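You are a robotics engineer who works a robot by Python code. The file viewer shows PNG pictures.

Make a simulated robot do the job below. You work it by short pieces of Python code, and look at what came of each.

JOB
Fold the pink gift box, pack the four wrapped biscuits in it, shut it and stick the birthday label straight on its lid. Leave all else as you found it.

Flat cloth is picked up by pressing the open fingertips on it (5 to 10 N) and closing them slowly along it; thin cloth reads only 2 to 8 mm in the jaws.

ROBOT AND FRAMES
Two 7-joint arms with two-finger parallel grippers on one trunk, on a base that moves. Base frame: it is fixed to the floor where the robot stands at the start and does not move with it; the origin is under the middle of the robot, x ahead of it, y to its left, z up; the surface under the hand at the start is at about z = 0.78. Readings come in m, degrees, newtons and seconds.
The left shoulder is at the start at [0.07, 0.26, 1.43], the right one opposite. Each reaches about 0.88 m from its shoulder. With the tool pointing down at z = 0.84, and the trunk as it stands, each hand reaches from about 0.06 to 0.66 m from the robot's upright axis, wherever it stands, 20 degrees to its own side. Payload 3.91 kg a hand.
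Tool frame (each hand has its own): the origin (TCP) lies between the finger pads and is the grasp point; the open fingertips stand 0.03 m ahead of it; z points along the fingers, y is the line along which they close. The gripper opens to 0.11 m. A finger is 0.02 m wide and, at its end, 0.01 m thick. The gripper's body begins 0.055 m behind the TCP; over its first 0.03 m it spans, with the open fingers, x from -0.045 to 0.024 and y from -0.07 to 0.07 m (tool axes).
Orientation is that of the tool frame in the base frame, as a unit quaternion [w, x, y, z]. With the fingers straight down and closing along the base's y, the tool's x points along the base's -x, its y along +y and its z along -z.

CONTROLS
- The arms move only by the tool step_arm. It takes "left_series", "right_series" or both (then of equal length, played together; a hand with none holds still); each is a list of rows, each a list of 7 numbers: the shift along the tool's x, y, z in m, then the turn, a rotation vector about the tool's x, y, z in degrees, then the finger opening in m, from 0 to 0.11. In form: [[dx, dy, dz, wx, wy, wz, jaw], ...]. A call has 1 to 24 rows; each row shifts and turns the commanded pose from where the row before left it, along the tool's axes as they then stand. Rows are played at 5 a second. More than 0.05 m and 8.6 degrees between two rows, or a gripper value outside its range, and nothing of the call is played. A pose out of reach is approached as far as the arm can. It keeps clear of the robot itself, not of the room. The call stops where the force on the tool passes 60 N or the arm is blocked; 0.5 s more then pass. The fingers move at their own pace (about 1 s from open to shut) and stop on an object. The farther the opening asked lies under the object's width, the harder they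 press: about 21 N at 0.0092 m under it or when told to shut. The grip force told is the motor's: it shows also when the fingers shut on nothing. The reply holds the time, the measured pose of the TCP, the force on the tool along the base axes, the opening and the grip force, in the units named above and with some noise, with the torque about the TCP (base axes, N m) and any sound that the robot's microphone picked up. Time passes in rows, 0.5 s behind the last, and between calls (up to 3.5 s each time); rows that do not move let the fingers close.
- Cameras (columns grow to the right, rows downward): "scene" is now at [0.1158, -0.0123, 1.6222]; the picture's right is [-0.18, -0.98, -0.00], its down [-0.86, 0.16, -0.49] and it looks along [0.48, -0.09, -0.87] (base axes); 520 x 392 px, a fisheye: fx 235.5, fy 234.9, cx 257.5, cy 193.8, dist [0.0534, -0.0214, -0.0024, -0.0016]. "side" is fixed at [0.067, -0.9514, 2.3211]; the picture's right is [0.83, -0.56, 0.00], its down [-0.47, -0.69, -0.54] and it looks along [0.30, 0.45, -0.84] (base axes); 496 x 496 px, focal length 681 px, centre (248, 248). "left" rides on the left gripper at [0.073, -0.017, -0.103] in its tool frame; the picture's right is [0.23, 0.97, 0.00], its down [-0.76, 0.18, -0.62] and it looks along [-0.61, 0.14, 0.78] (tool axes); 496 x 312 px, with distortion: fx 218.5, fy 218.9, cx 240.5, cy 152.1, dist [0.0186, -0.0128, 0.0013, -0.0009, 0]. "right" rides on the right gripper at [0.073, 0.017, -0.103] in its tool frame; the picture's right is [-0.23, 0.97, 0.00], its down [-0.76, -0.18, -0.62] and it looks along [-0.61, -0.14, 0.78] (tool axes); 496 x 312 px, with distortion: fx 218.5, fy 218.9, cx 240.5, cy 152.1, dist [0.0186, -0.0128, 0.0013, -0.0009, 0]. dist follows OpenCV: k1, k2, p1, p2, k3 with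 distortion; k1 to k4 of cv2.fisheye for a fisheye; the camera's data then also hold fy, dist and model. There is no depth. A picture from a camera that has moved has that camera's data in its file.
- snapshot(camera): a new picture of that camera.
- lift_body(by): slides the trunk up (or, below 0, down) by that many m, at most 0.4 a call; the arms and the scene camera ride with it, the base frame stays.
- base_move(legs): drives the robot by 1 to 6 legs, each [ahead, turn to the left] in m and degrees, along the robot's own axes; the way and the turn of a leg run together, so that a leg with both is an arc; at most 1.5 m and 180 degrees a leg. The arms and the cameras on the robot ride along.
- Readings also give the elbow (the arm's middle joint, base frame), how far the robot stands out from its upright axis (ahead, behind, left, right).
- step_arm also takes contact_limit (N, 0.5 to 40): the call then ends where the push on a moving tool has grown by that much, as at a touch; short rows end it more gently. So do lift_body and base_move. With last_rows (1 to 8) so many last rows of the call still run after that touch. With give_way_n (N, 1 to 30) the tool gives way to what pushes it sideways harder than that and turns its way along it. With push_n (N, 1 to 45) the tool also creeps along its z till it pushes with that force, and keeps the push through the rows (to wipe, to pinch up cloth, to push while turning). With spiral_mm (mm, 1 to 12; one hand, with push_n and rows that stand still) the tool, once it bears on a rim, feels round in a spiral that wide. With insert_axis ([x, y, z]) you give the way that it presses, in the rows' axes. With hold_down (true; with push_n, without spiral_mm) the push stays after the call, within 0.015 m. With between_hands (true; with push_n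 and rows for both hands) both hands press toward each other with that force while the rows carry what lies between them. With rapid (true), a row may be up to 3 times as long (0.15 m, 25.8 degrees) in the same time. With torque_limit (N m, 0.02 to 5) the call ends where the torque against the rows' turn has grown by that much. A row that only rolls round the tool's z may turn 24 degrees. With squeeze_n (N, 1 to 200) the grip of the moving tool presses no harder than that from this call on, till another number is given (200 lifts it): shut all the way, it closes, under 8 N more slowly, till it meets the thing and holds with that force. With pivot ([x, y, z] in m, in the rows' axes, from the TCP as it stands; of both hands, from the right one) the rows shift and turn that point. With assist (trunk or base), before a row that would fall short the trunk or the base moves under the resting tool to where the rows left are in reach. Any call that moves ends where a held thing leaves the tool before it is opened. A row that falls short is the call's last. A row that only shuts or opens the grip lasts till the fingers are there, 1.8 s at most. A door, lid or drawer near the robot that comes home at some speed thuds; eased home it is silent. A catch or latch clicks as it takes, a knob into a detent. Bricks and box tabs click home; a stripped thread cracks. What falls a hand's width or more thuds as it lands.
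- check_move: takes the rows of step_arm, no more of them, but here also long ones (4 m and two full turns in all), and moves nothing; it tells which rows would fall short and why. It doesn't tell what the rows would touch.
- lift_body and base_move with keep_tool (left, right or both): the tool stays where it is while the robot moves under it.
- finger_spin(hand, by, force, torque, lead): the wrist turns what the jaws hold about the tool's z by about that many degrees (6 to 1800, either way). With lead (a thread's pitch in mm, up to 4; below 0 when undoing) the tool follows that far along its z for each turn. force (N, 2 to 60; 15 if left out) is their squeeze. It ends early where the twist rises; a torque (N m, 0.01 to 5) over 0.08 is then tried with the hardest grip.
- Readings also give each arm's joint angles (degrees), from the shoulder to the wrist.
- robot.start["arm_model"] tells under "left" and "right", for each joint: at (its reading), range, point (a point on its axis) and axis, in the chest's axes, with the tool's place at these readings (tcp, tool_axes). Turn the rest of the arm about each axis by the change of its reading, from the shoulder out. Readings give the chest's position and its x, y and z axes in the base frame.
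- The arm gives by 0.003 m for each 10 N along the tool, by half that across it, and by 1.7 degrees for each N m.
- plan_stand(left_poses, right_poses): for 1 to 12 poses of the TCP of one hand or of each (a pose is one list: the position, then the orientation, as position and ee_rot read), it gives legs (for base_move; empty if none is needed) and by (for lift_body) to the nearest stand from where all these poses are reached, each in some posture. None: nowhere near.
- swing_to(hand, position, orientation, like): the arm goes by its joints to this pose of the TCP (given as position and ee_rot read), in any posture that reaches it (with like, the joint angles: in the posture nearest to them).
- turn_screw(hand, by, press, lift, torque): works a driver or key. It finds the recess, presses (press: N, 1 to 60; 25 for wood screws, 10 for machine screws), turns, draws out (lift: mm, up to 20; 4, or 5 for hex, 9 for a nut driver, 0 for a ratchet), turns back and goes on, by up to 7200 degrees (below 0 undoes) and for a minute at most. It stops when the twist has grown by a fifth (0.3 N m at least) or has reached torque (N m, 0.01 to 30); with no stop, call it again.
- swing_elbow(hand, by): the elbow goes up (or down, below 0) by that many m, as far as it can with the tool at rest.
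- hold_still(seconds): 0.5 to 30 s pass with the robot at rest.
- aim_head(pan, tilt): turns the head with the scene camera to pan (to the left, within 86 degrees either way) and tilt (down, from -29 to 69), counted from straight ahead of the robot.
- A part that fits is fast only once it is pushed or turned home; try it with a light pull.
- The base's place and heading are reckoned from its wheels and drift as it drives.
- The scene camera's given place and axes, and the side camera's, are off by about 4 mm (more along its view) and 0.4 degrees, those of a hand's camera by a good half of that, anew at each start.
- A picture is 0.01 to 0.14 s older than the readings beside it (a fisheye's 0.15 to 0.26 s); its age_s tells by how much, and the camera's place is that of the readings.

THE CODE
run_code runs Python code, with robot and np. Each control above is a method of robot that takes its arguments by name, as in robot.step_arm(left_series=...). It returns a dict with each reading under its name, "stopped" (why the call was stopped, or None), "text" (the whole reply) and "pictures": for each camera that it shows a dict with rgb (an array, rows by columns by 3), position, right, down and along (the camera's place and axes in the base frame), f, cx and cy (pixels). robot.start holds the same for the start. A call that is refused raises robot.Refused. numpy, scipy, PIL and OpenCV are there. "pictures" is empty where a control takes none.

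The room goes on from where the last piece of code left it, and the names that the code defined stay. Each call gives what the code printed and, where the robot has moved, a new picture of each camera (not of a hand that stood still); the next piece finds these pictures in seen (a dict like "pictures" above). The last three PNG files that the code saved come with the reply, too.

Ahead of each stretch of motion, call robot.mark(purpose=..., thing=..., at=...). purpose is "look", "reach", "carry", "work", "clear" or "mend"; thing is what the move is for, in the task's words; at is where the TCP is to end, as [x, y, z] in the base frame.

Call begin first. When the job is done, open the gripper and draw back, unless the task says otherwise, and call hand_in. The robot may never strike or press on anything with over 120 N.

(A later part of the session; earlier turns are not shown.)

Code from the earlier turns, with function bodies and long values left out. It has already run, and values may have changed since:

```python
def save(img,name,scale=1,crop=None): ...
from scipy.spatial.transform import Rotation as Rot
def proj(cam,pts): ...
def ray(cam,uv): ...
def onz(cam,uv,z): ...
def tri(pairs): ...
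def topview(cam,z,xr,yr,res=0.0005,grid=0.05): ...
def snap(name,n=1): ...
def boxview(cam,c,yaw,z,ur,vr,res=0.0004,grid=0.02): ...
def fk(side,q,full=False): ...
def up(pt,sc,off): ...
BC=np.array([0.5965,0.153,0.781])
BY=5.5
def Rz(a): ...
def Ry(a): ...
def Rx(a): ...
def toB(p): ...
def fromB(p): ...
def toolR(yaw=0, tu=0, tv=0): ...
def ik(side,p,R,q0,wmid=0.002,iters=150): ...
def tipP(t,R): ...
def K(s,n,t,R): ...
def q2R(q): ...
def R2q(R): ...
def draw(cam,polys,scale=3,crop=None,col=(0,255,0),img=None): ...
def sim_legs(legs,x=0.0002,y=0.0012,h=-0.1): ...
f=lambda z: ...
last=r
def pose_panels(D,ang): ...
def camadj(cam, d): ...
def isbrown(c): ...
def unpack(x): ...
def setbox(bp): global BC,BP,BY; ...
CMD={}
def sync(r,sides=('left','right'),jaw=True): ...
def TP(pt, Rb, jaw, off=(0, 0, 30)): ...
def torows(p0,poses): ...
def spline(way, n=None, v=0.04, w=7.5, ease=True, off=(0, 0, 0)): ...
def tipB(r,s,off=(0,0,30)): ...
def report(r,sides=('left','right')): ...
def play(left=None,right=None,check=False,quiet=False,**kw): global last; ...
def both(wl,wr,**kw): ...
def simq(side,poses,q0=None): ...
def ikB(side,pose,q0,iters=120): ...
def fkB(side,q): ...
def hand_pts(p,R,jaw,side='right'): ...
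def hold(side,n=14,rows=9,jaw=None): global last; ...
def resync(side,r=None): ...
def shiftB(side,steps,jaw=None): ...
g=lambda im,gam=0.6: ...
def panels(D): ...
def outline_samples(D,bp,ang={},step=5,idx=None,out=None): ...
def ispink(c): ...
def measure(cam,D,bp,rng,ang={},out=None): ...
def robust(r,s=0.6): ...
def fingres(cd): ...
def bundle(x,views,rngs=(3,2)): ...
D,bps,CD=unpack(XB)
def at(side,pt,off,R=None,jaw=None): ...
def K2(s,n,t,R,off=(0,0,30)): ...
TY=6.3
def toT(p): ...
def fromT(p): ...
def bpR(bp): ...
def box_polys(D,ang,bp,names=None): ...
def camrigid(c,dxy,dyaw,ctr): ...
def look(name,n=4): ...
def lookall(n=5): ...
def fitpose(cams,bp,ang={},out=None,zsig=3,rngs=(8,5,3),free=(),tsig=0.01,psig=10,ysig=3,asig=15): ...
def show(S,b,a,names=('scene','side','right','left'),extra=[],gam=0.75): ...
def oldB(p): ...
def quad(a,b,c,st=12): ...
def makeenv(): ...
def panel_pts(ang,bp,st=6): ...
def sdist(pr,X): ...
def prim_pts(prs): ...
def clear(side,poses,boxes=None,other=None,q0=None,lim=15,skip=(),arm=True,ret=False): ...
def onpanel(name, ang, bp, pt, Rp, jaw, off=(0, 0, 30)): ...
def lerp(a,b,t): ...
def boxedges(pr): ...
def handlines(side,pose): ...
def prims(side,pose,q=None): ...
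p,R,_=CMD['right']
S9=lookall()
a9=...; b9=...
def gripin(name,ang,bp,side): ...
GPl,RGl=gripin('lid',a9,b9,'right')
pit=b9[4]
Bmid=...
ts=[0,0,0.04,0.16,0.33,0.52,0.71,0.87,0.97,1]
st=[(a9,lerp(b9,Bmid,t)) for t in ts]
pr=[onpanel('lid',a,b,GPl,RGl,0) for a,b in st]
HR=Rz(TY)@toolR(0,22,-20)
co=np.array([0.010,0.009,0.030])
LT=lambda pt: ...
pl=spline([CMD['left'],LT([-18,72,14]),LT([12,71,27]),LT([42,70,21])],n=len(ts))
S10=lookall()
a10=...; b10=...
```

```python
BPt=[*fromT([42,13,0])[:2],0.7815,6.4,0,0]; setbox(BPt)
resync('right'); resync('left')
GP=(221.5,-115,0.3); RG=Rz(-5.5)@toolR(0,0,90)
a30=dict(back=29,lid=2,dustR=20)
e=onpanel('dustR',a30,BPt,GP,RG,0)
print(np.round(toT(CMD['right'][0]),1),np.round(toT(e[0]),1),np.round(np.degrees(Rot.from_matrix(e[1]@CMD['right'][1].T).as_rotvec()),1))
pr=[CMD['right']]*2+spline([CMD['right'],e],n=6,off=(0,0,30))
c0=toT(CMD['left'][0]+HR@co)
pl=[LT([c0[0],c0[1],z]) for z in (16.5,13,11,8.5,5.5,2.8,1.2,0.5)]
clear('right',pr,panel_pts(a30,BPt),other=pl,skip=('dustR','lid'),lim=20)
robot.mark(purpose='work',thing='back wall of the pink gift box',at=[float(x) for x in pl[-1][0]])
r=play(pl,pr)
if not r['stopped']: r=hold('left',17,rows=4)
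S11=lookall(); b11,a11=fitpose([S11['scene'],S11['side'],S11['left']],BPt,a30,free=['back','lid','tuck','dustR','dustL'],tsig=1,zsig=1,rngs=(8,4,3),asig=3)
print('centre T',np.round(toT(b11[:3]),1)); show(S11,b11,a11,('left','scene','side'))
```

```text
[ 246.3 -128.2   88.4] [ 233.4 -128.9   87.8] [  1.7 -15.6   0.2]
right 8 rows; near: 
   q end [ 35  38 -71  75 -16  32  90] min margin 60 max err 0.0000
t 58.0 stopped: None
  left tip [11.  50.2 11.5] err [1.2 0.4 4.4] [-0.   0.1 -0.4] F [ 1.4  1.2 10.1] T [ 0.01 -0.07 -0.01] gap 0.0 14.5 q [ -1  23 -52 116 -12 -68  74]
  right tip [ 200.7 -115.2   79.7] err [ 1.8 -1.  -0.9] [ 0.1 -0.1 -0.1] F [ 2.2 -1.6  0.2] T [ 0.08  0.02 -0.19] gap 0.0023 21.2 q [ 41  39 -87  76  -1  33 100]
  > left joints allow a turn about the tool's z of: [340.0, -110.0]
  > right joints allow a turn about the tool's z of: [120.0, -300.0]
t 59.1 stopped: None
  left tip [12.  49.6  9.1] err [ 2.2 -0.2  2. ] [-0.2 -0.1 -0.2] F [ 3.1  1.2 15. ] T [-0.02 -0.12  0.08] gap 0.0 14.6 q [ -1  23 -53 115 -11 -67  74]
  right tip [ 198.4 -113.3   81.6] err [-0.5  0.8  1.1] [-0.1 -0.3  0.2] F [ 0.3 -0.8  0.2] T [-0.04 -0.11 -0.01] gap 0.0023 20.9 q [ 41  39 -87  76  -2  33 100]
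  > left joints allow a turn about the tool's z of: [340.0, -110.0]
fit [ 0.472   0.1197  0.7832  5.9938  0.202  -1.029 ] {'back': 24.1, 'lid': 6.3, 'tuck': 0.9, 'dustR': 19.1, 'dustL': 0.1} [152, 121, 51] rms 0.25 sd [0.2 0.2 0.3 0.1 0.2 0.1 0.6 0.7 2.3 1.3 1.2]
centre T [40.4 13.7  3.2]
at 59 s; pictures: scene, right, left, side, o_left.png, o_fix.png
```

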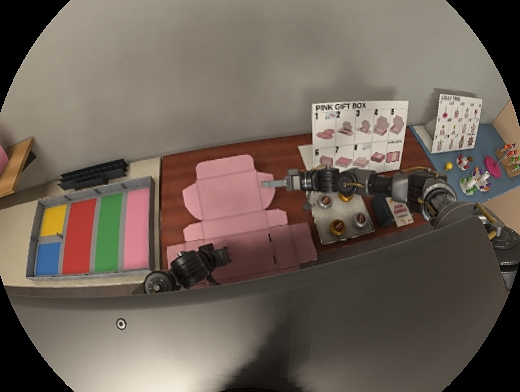

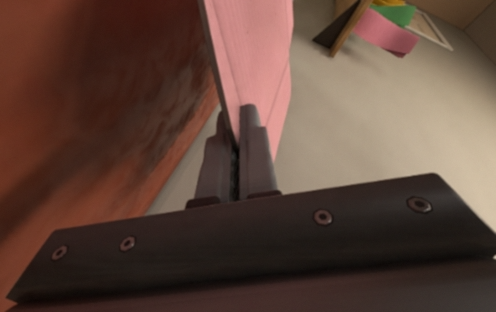

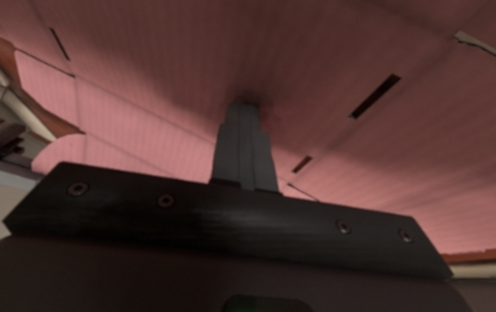

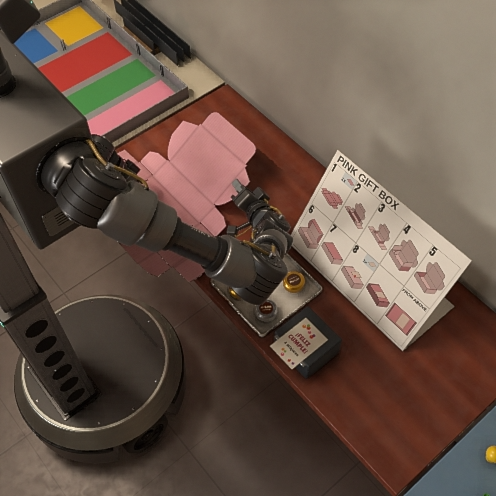

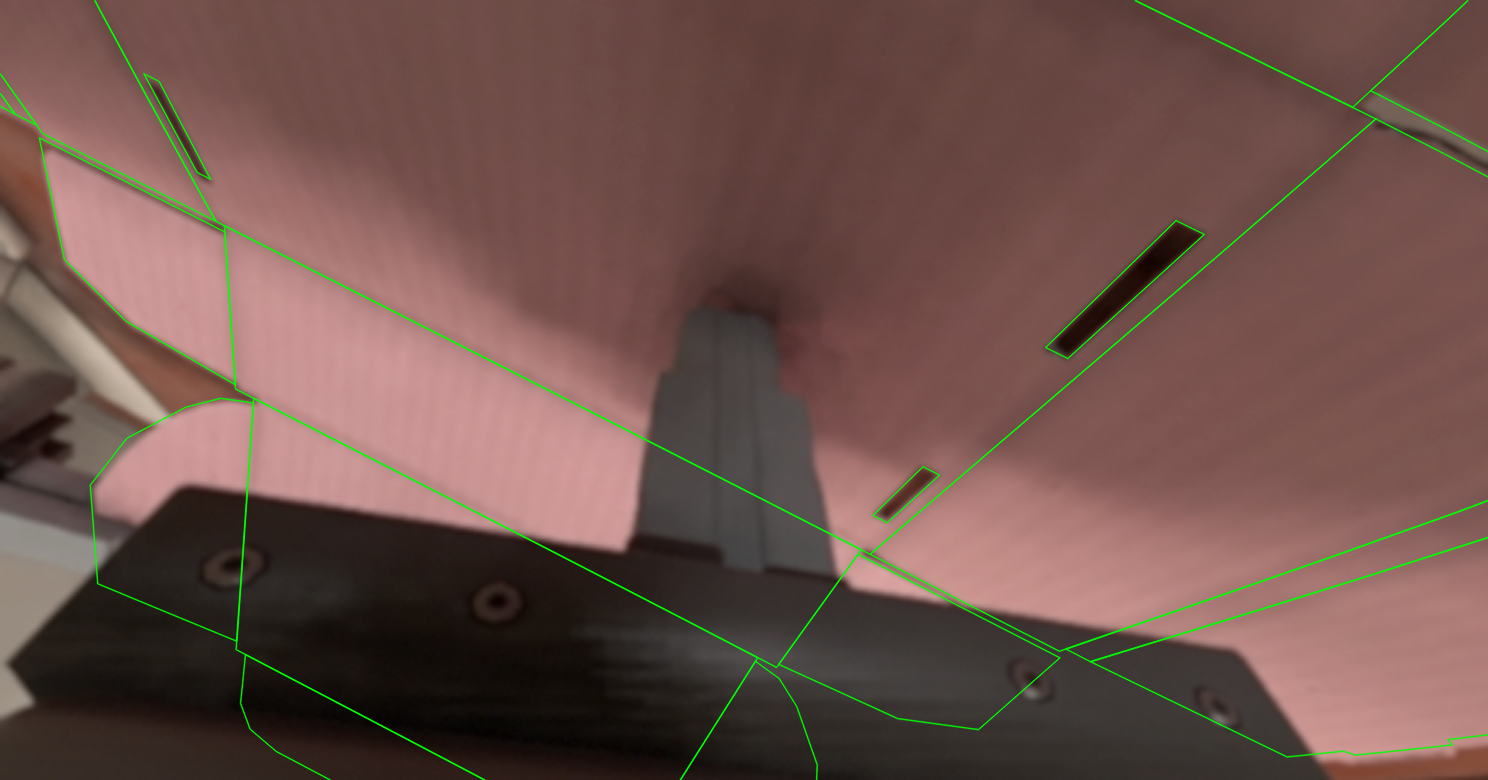

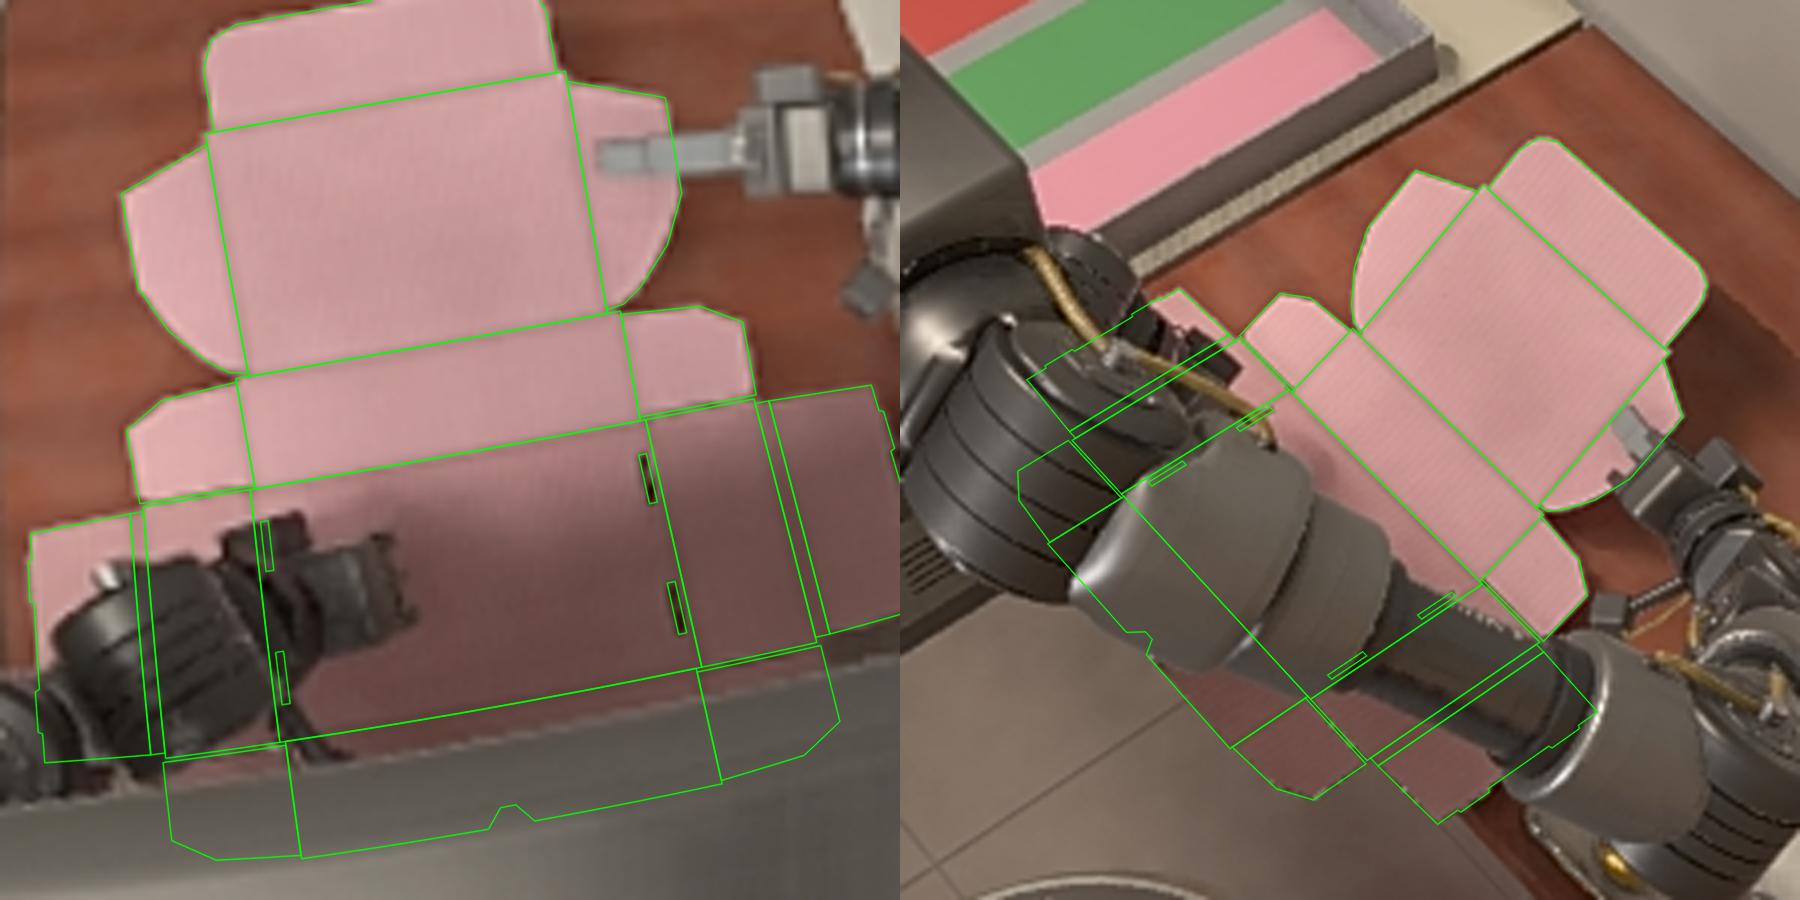

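```python
BPt=[b11[0],b11[1],0.7815,6.1,0,0]; setbox(BPt); resync('right')
a0=dict(back=a11['back']+2,lid=4,dustR=20)
GP2,RG2=gripin('dustR',a0,BPt,'right'); print(np.round(GP2,1),np.round(np.degrees(Rot.from_matrix(RG2@RG.T).as_rotvec()),1))
bs=a0['back']+np.cumsum([3,6]+[6.9]*9+[4,2]); print(bs[-1])
st=[dict(back=b,lid=np.interp(b,[26,50],[4,1]),dustR=np.interp(b,[26,50,98],[20,20,-4])) for b in bs]
pr=[onpanel('dustR',a,BPt,GP2,RG2,0) for a in st]
rows=np.array(torows(CMD['right'],pr)); print(np.round(np.linalg.norm(rows[:,3:6],axis=1),1))
clear('right',pr,lambda i:panel_pts(st[i],BPt),skip=('dustR','lid'),lim=20)
clear('left',[CMD['left']],panel_pts(dict(st[-1],lid=8),BPt),lim=30,arm=False,other=False,skip=('base','table'))
c=play(right=pr,check=True)
```

```text
[ 223.6 -115.5    5.1] [ 0.2 -1.  -0.1]
103.1694712849287
[2.6 5.2 6.  6.  7.3 7.7 7.7 7.7 7.7 7.7 7.7 4.  2. ]
right 13 rows; near: 
   q end [ 35  48 -89  91  -5  53  18] min margin 53 max err 0.0000
left 1 rows; near: w6/tuck 13@0, body/lid 17@0, w6/lid 20@0, w6/dustL 23@0, body/dustL 25@0, flange/lid 26@0, flange/dustL 26@0, flange/tuck 27@0
13 rows: every row is in reach
at 59 s; pictures: scene, side
```

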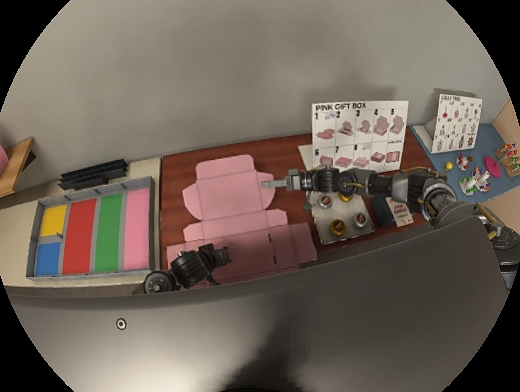

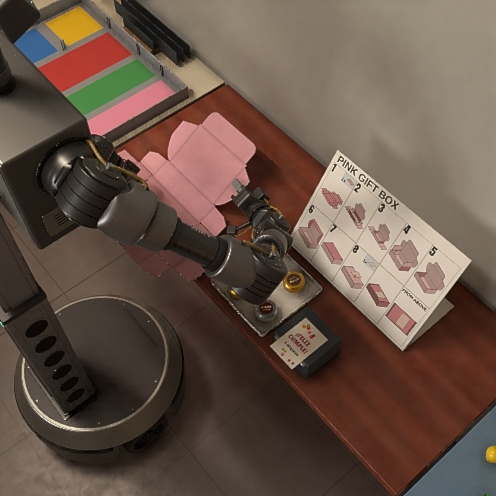

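```python
GP3=np.array([222.6,-115.3,0.])
pr=[onpanel('dustR',a,BPt,GP2+(GP3-GP2)*min(1,(i+1)/7),RG2,0) for i,a in enumerate(st)]
robot.mark(purpose='work',thing='back wall of the pink gift box',at=[float(x) for x in pr[-1][0]])
r=play(right=pr+[pr[-1]]*2); print(r.get('right_mean force'))
S12=lookall(); show(S12,BPt,st[-1],('right','left','scene','side'))
```

```text
t 62.1 stopped: None
  left tip [11.  48.9  6.8] err [-2.4 -0.  -2.3] [-0.1  0.  -0. ] F [ 0.5 -0.4 16.7] T [-0.07 -0.05 -0.02] gap 0.0 14.4 q [ -1  23 -53 115 -11 -66  74]
  right tip [  37.8 -116.7  148.8] err [ 0.9 -1.4  0.9] [-0.2 -0.3  0.1] F [0.5 0.1 3.7] T [-0.04 -0.04 -0.14] gap 0.0023 20.8 q [  45   47 -107   90   16   53   28]
  > right joints allow a turn about the tool's z of: [190.0, -220.0]
[1.07, 0.44, 3.37]
at 62 s; pictures: scene, right, side, o_right.png, o_left.png, o_fix.png
```

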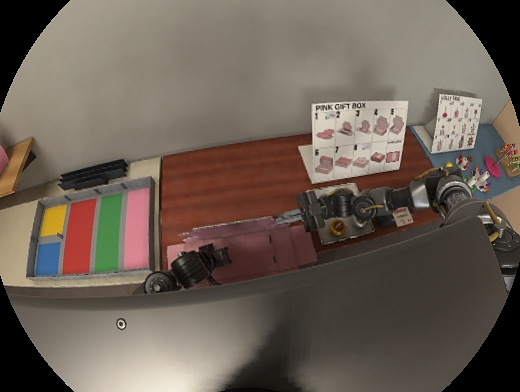

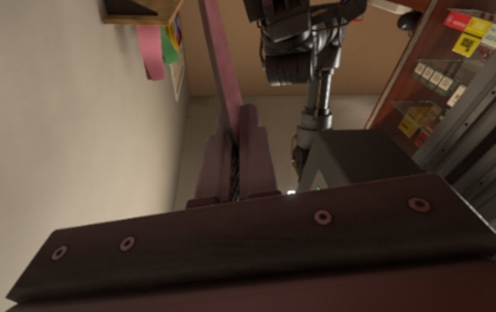

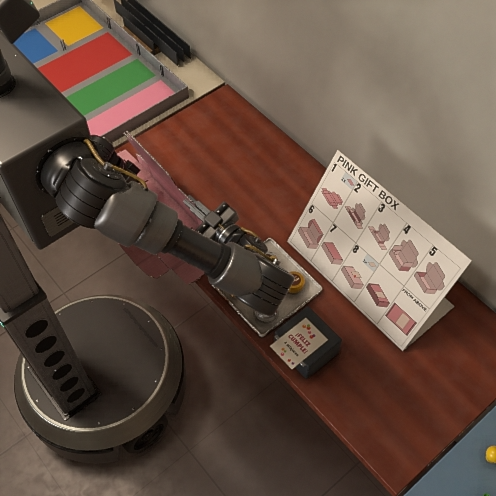

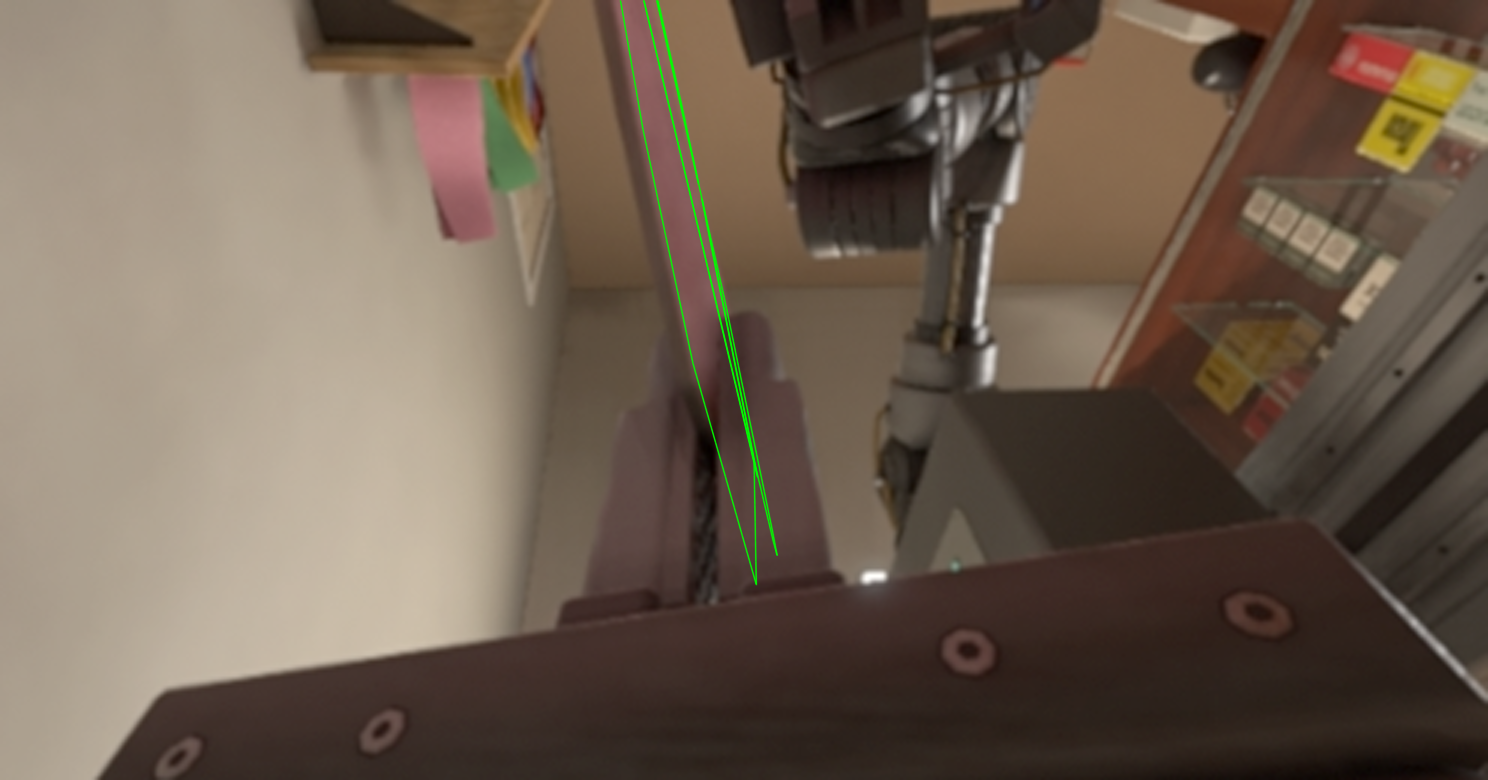

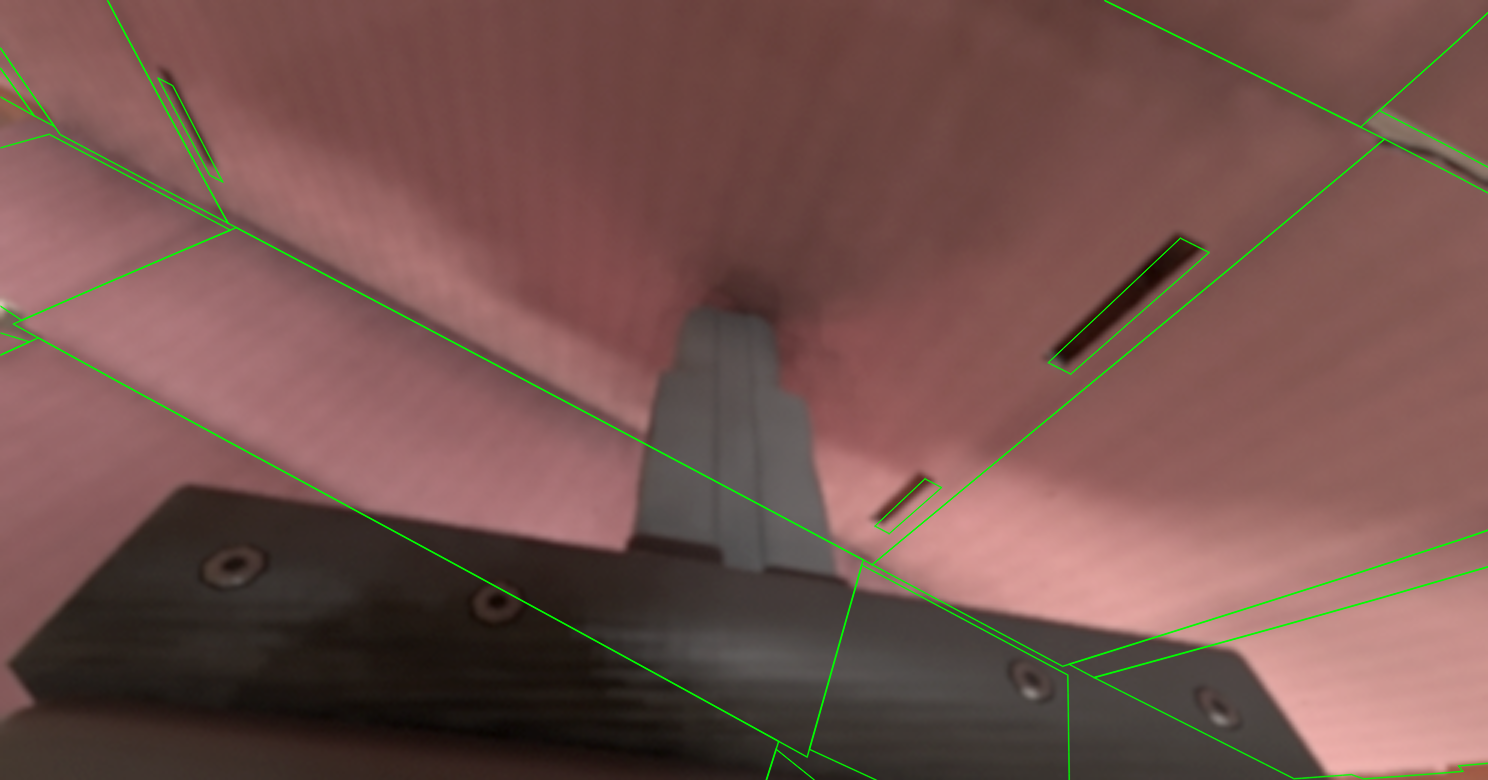

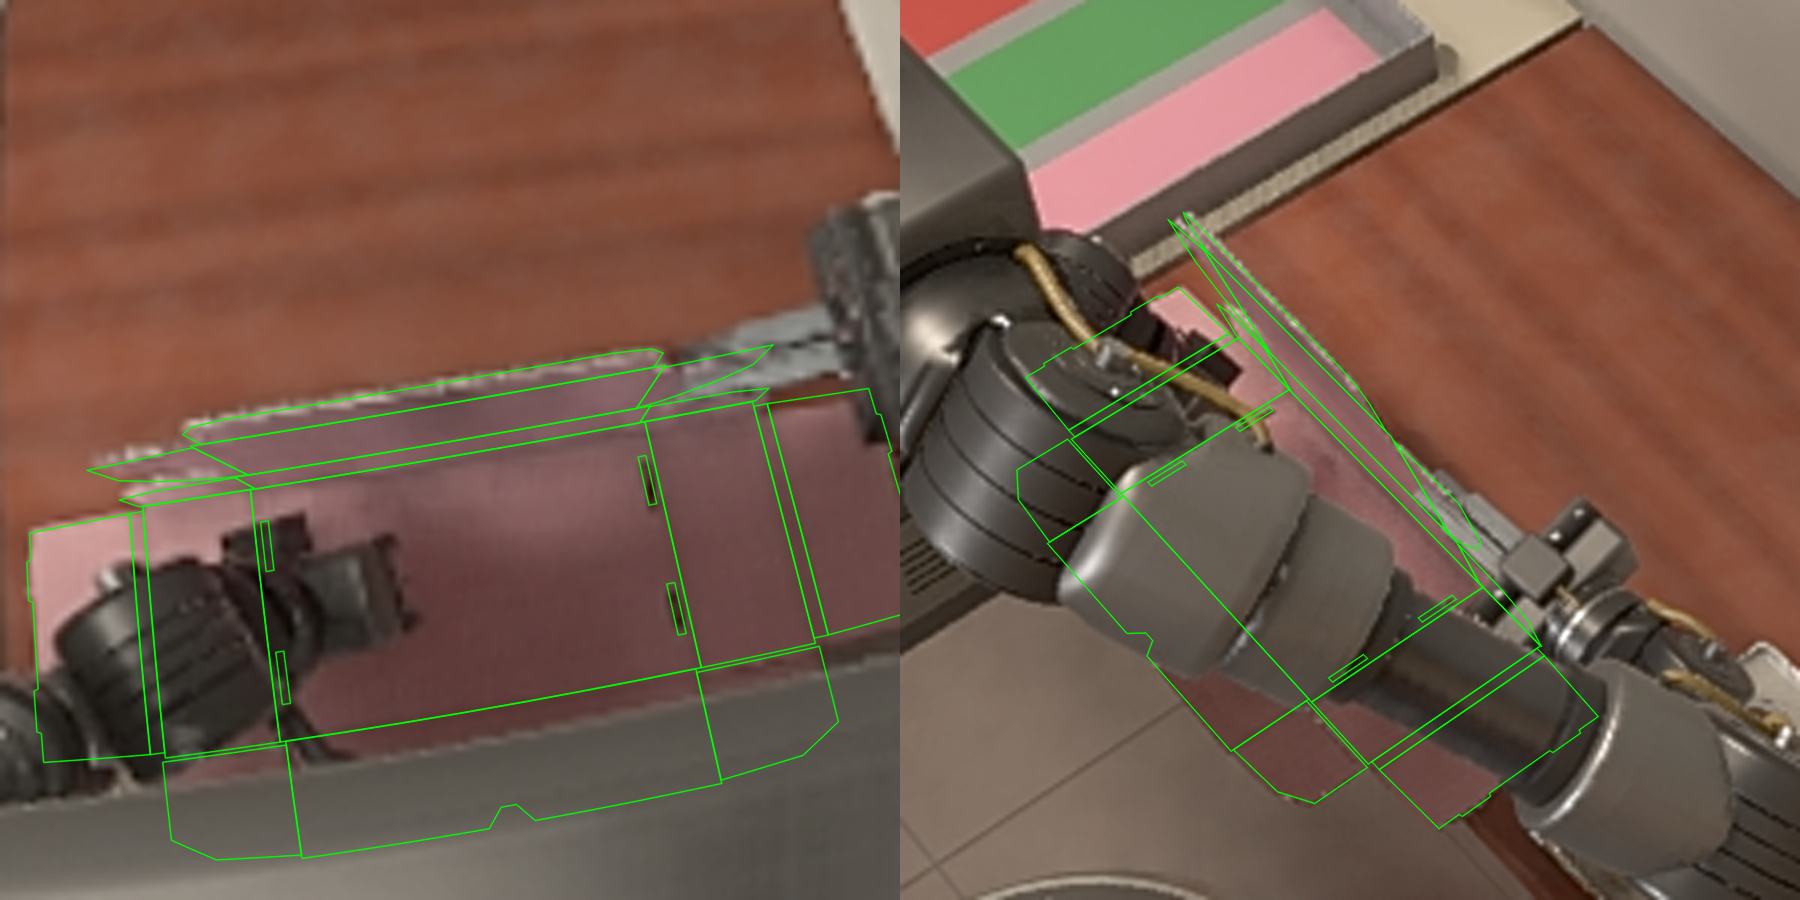

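```python
resync('right'); p,R,_=CMD['right']
path=[(p-R[:,1]*d,R,j) for d,j in [(0.002,0.02),(0.007,0.045),(0.014,0.07),(0.019,0.095),(0.020,0.11)]]
print(np.round(R[:,1]@Rz(BY),2))
robot.mark(purpose='clear',thing='back wall of the pink gift box',at=[float(x) for x in path[-1][0]])
r=play(right=path)
S13=lookall()
b13,a13=fitpose([S13['scene'],S13['side'],S13['left']],BPt,dict(back=85),free=['back','lid','tuck','dustR','dustL','earbR','earbL'],zsig=1,rngs=(24,12,6,3),asig=6,psig=2,ysig=0.5)
show(S13,b13,a13,('right','left','scene','side'))
```

```text
[-0.96 -0.07 -0.26]
t 63.5 stopped: None
  left tip [11.  48.9  6.8] err [-2.4 -0.  -2.3] [-0.1  0.  -0. ] F [ 0.4  0.1 16.2] T [-0.09 -0.03 -0.02] gap 0.0 14.1 q [ -1  23 -53 115 -11 -66  74]
  right tip [  55.8 -114.8  152.4] err [-1.2  0.4 -1.7] [-0.1 -0.1  0.3] F [ 0.3 -0.2  0. ] T [-0.01  0.05  0.  ] gap 0.1099 0.0 q [  46   46 -106   88   15   55   30]
  > right joints allow a turn about the tool's z of: [190.0, -230.0]
fit [ 4.7100e-01  1.1860e-01  7.8000e-01  5.3069e+00  3.0000e-04 -6.0000e-04] {'back': 75.4, 'lid': 4.2, 'tuck': -0.9, 'dustR': 3.4, 'dustL': 0.7, 'earbR': 0.9, 'earbL': 0.5} [141, 76, 26] rms 0.27 sd [0.2 0.1 0.3 0.1 0.  0.  0.9 1.2 1.2 1.  1.5 1.5 0.8]
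at 64 s; pictures: scene, right, side, o_right.png, o_left.png, o_fix.png
```

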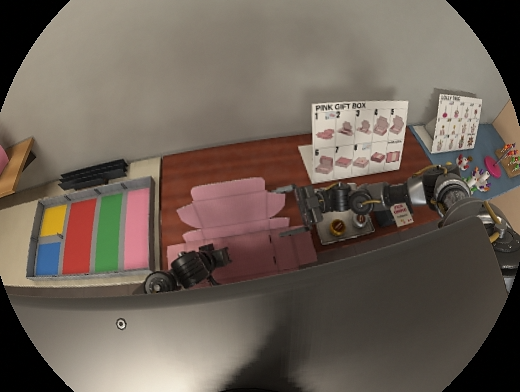

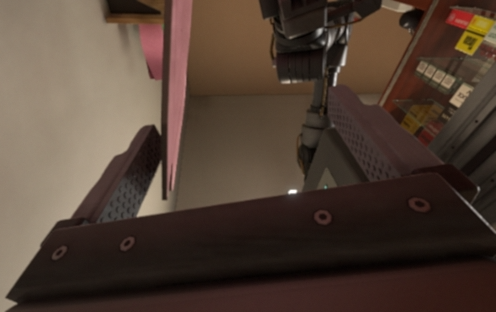

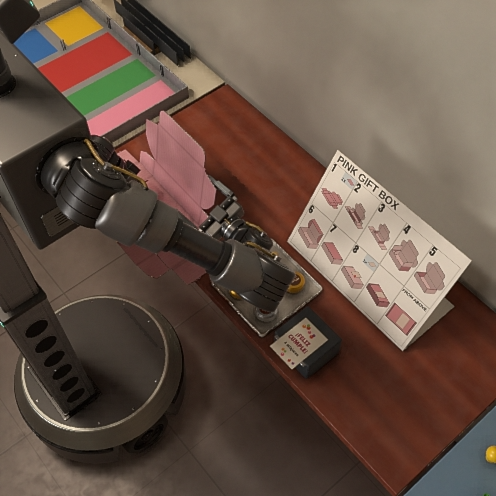

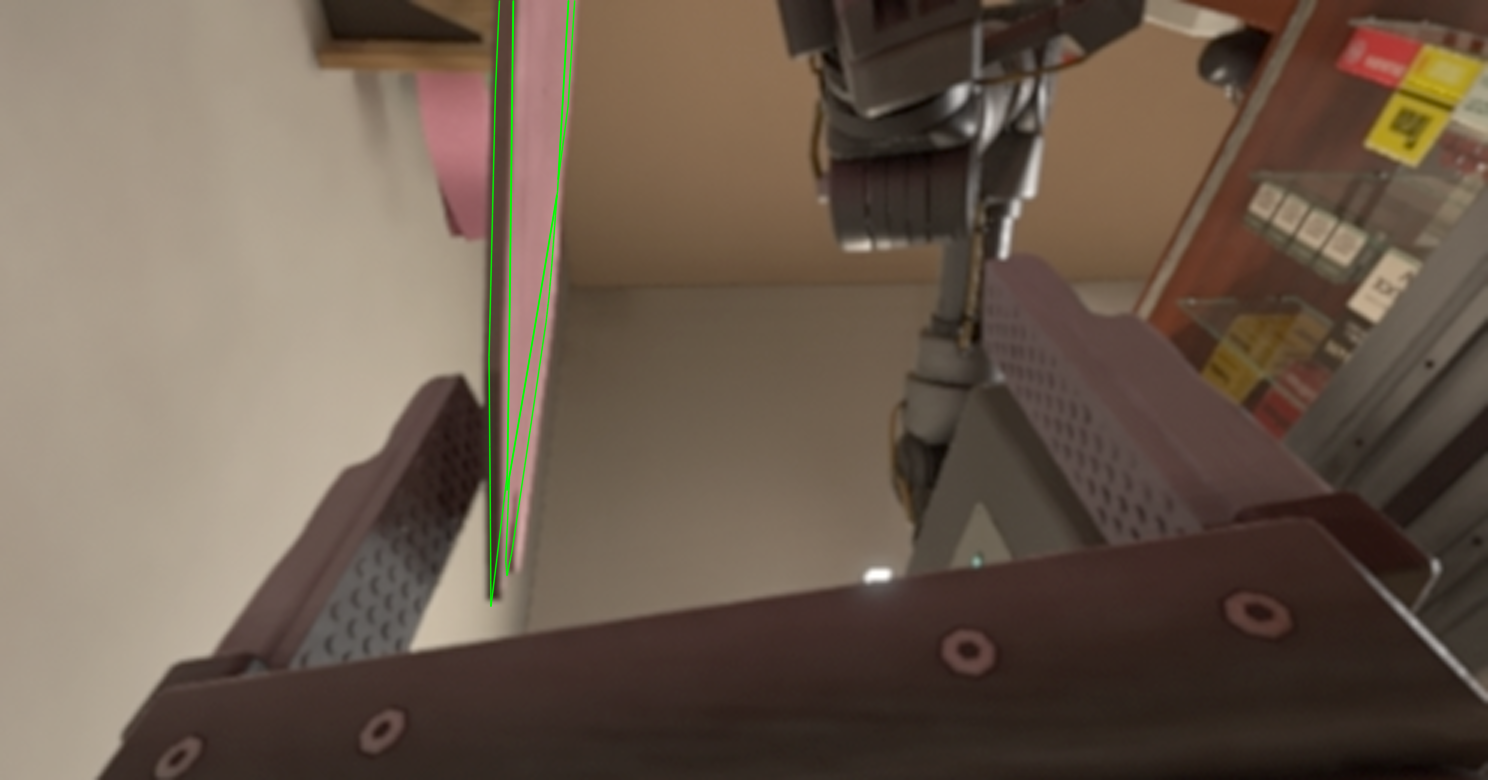

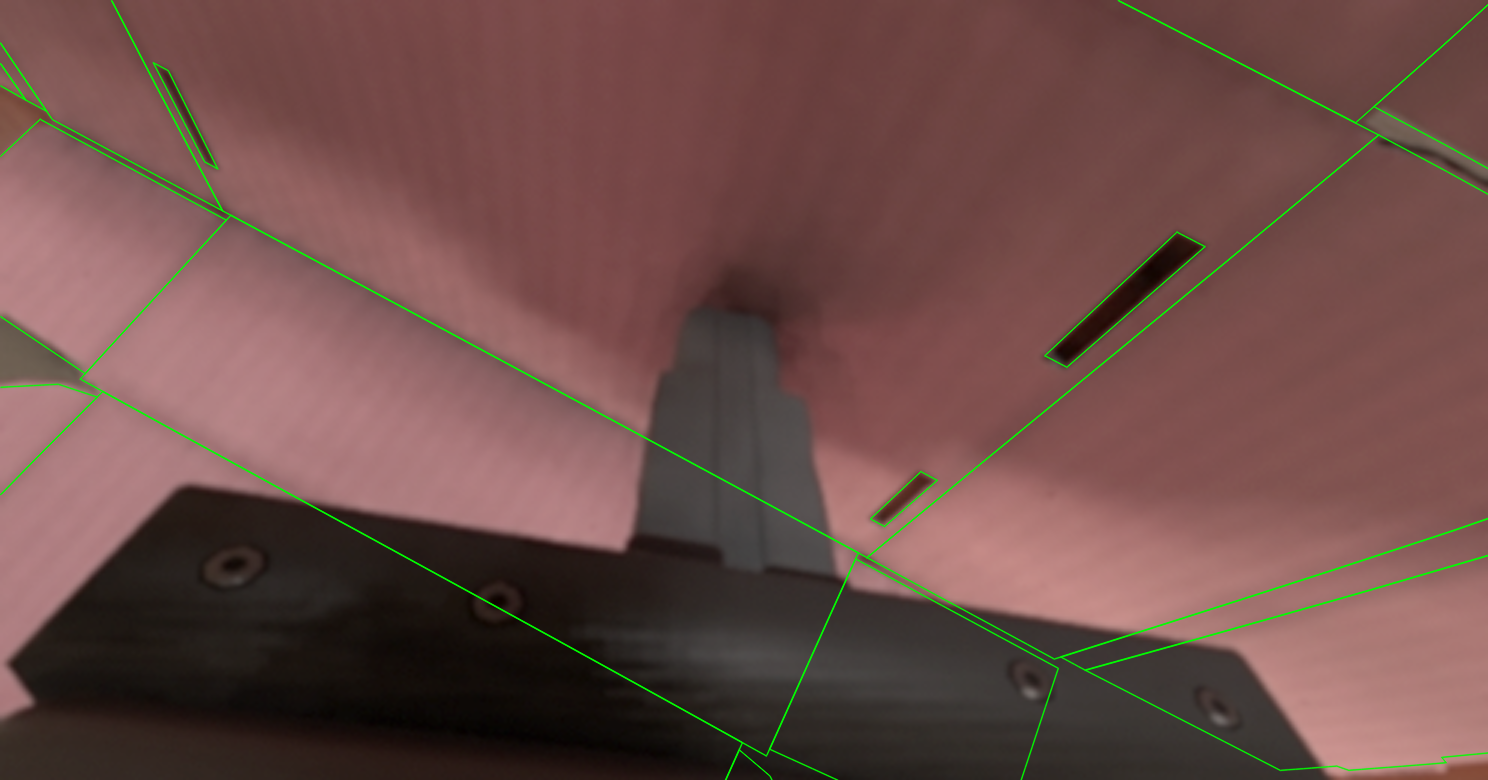

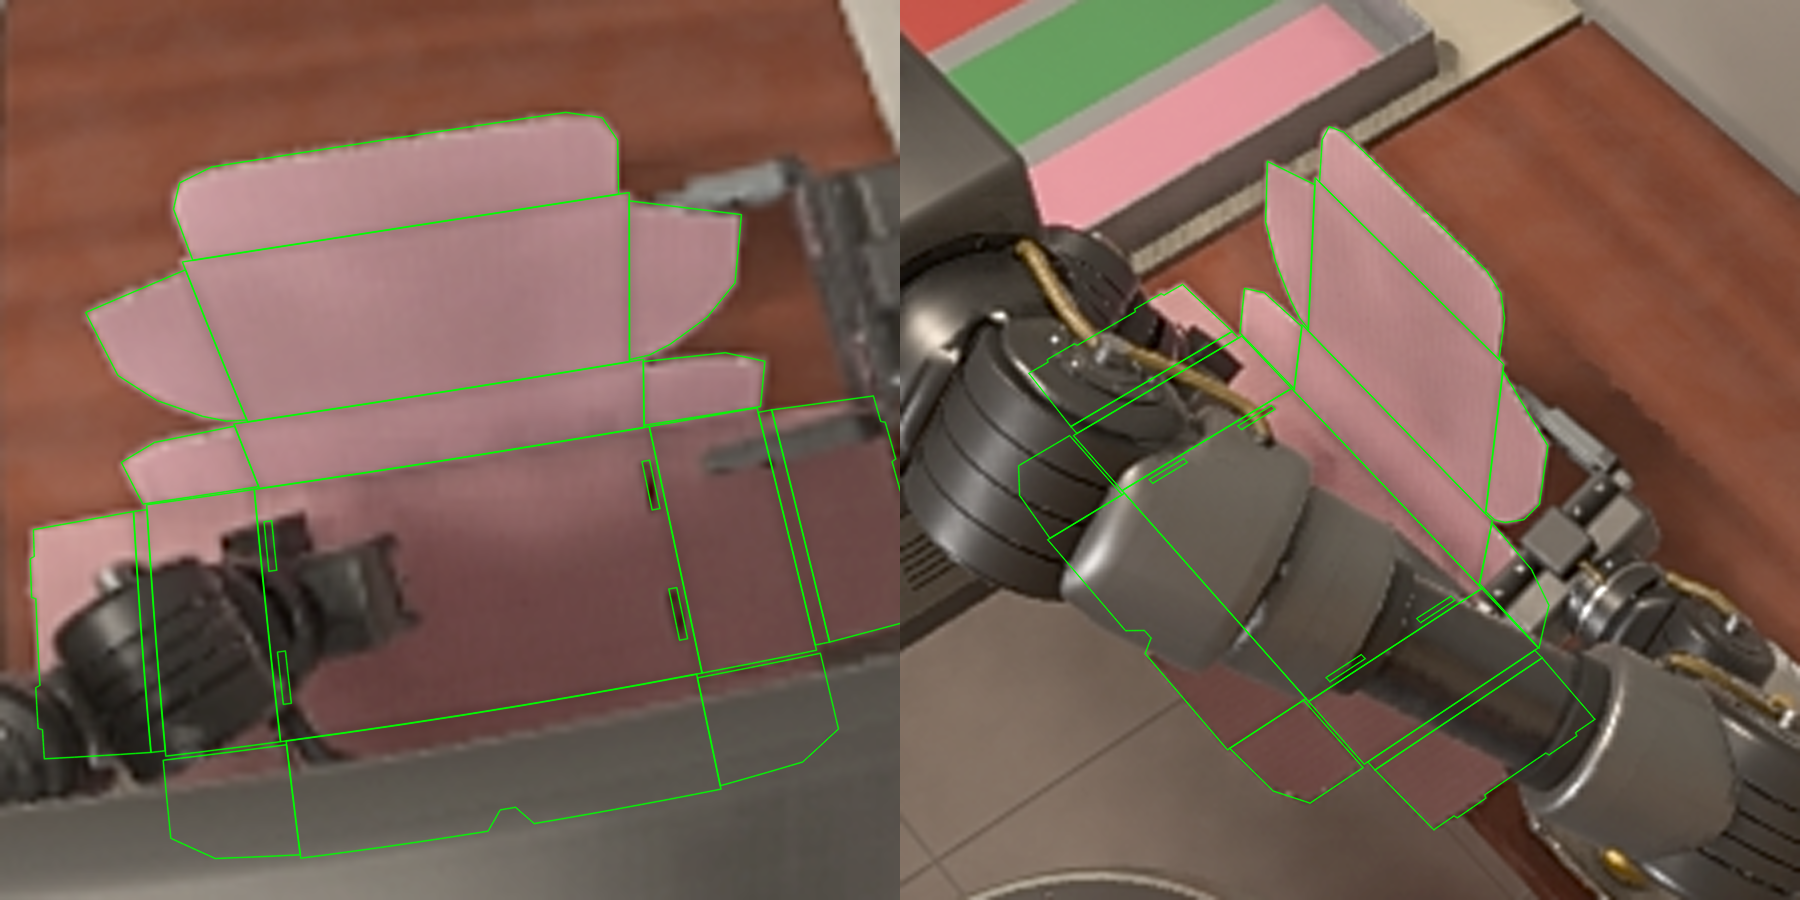

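```python
BPt=[b13[0]+0.0005,b13[1],0.7812,5.4,0,0]; setbox(BPt)
sync(last,['right']); CMD['right']=(CMD['right'][0],CMD['right'][1],0.11); sync(last,['left'])
clear('right',[CMD['right']],panel_pts(a13,b13),lim=30,arm=False)
for b,l in [(110,12),(115,12),(120,12),(120,0),(125,0)]:
    print(b,l,end=' '); clear('left',[CMD['left']],panel_pts(dict(back=b,lid=l),BPt),lim=8,arm=False,other=False,skip=('base','table'))
b,a=fitpose([S12['scene'],S12['side'],S12['left']],BPt,dict(back=101,lid=3),free=['back','lid'],zsig=1,rngs=(6,4,3),asig=4,psig=2,ysig=0.5)
print(np.round(tipB(last,'left'),1),np.round(toT(BC),1))
save(g(S13['right']['rgb']),'z.png',9,(110,100,210,220))
```

```text
right 1 rows; near: f-/dustR 1@0, F-/dustR 3@0, f-/lid 6@0, f-/tuck 21@0, F-/lid 28@0
110 12 left 1 rows; near: w6/tuck -20@0, body/lid -4@0, flange/lid -3@0, flange/tuck -3@0, w6/lid -3@0, flange/dustL -3@0, w6/dustL 2@0, body/dustL 4@0
115 12 left 1 rows; near: w6/tuck -34@0, flange/lid -21@0, flange/tuck -20@0, flange/dustL -19@0, body/lid -14@0, w6/lid -11@0, body/dustL -7@0, w6/dustL -6@0
120 12 left 1 rows; near: flange/lid -37@0, flange/dustL -36@0, w6/tuck -34@0, flange/tuck -34@0, body/lid -23@0, body/dustL -17@0, w6/lid -13@0, w6/dustL -7@0
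120 0 left 1 rows; near: w6/tuck -24@0, body/lid -10@0, flange/lid -9@0, flange/dustL -9@0, flange/tuck -8@0, w6/lid -7@0, body/dustL -3@0, w6/dustL -3@0
125 0 left 1 rows; near: w6/tuck -36@0, flange/lid -27@0, flange/dustL -26@0, flange/tuck -25@0, body/lid -20@0, w6/lid -13@0, body/dustL -13@0, w6/dustL -8@0
fit [4.7070e-01 1.1850e-01 7.7980e-01 5.1563e+00 2.0000e-04 4.0000e-04] {'back': 98.7, 'lid': 5.6} [58, 31, 27] rms 0.42 sd [0.2 0.1 0.2 0.1 0.  0.  1.1 1.5]
[11.  50.1  6.8] [39.8 12.6  0. ]
at 64 s; pictures: z.png
```

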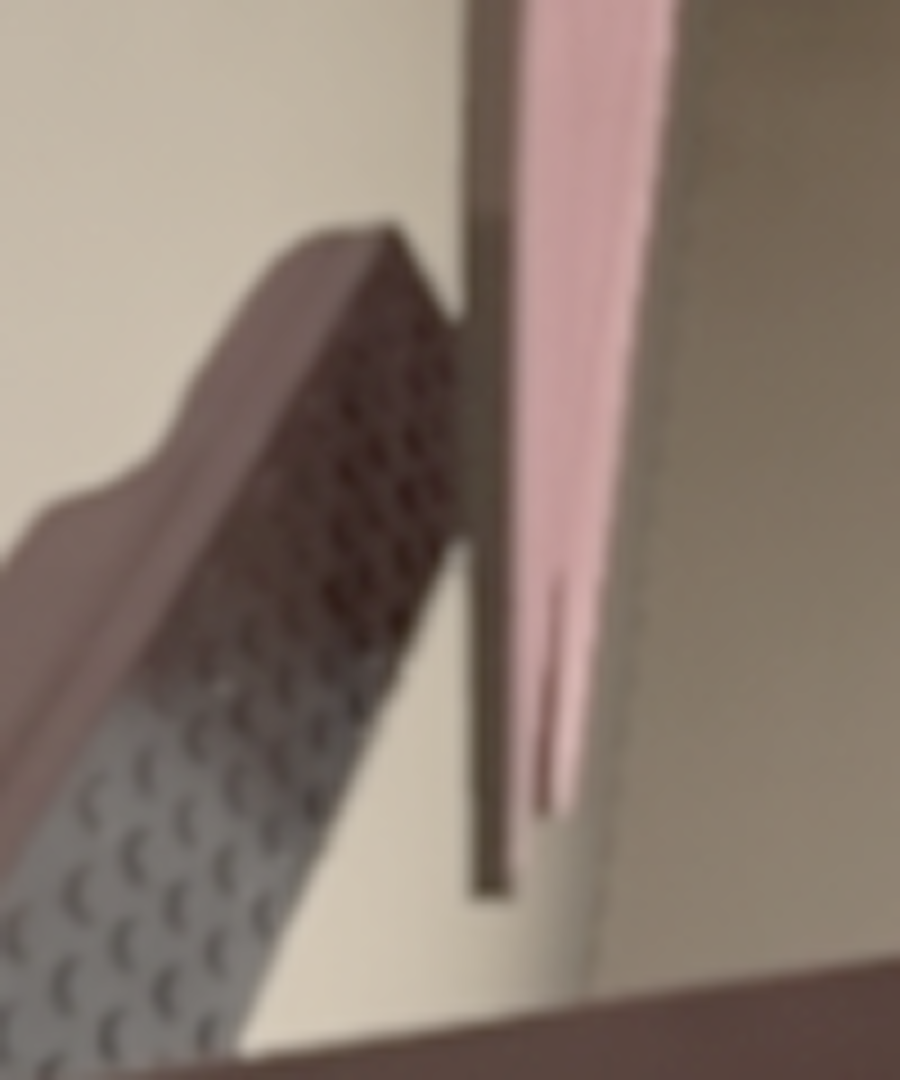

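```python
RL=toolR(90,0,70); RP=(0,-55,30)   # rear pad tip
print(np.round(Rz(BY).T@CMD['right'][1],2)); print(np.round(RL,2))
tg=TP((142,-96,92),RL,110,RP)
mid=TP((135,-108,128),Ry(-6)@toolR(90,0,82),110,RP)
pr=spline([CMD['right'],mid,tg],v=0.018,w=5)
for b in (75,60): clear('right',pr,panel_pts(dict(back=b,lid=2),BPt),lim=15)
c=play(right=pr,check=True)
```

```text
[[ 0.25 -0.96 -0.11]
 [ 0.1  -0.09  0.99]
 [-0.96 -0.26  0.07]]
[[-0.   -1.    0.  ]
 [-0.34  0.    0.94]
 [-0.94  0.   -0.34]]
right 7 rows; near: f-/dustR -0@0, F-/dustR 2@0, body/dustR 6@6, f-/lid 7@0
   q end [ 42  46 -89  94 -15  25  34] min margin 45 max err 0.0000
right 7 rows; near: F-/dustR -7@3, f-/dustR -3@3, f-/lid 2@4, F-/lid 12@6, body/dustR 14@6
   q end [ 42  46 -89  94 -15  25  34] min margin 45 max err 0.0000
7 rows: every row is in reach
at 64 s; pictures: scene, side
```

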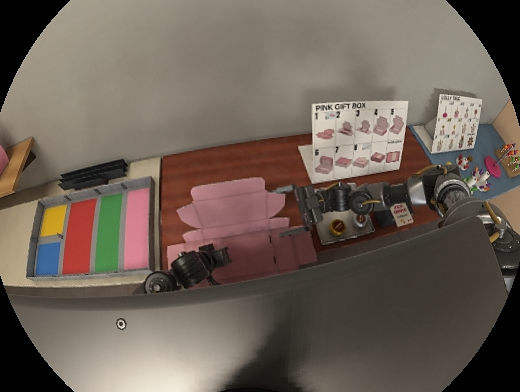

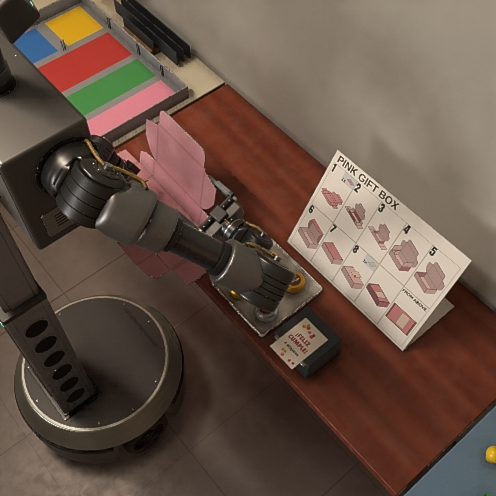

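```python
robot.mark(purpose='reach',thing='back wall of the pink gift box',at=[float(x) for x in pr[-1][0]])
r=play(right=pr)
S14=lookall()
b14,a14=fitpose([S14['scene'],S14['side'],S14['left']],BPt,dict(back=70),free=['back','lid','tuck','dustR','dustL','earbR','earbL'],zsig=1,rngs=(24,12,6,3),asig=6,psig=2,ysig=0.5)
show(S14,b14,a14,('right','left','scene','side'))
clear('right',[CMD['right']],panel_pts(a14,b14),lim=30,arm=False)
```

```text
t 65.4 stopped: None
  left tip [11.  50.1  6.8] err [0. 0. 0.] [0. 0. 0.] F [-1.  -0.2 15.7] T [-0.1  -0.01 -0.01] gap 0.0 14.4 q [ -1  23 -53 115 -11 -67  74]
  right tip [ 88.4 -97.1  91.4] err [ 1.4 -1.2 -0.7] [ 0.1 -0.   0.1] F [-0.1 -0.5 -0.7] T [ 0.02  0.01 -0.02] gap 0.1099 0.1 q [  53   45 -110   94    2   26   42]
  > right joints allow a turn about the tool's z of: [140.0, -230.0]
fit [4.7110e-01 1.1870e-01 7.7950e-01 5.2377e+00 2.0000e-04 5.0000e-04] {'back': 58.1, 'lid': 0.6, 'tuck': -0.4, 'dustR': 3.1, 'dustL': 1.1, 'earbR': 2.6, 'earbL': 0.4} [139, 100, 29] rms 0.24 sd [0.2 0.1 0.2 0.1 0.  0.  1.  1.5 1.4 1.5 1.4 2.1 1. ]
right 1 rows; near: F-/dustR -2@0, f-/dustR 3@0, f-/lid 4@0, F-/lid 10@0, body/dustR 16@0
at 65 s; pictures: scene, right, side, o_right.png, o_left.png, o_fix.png
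```

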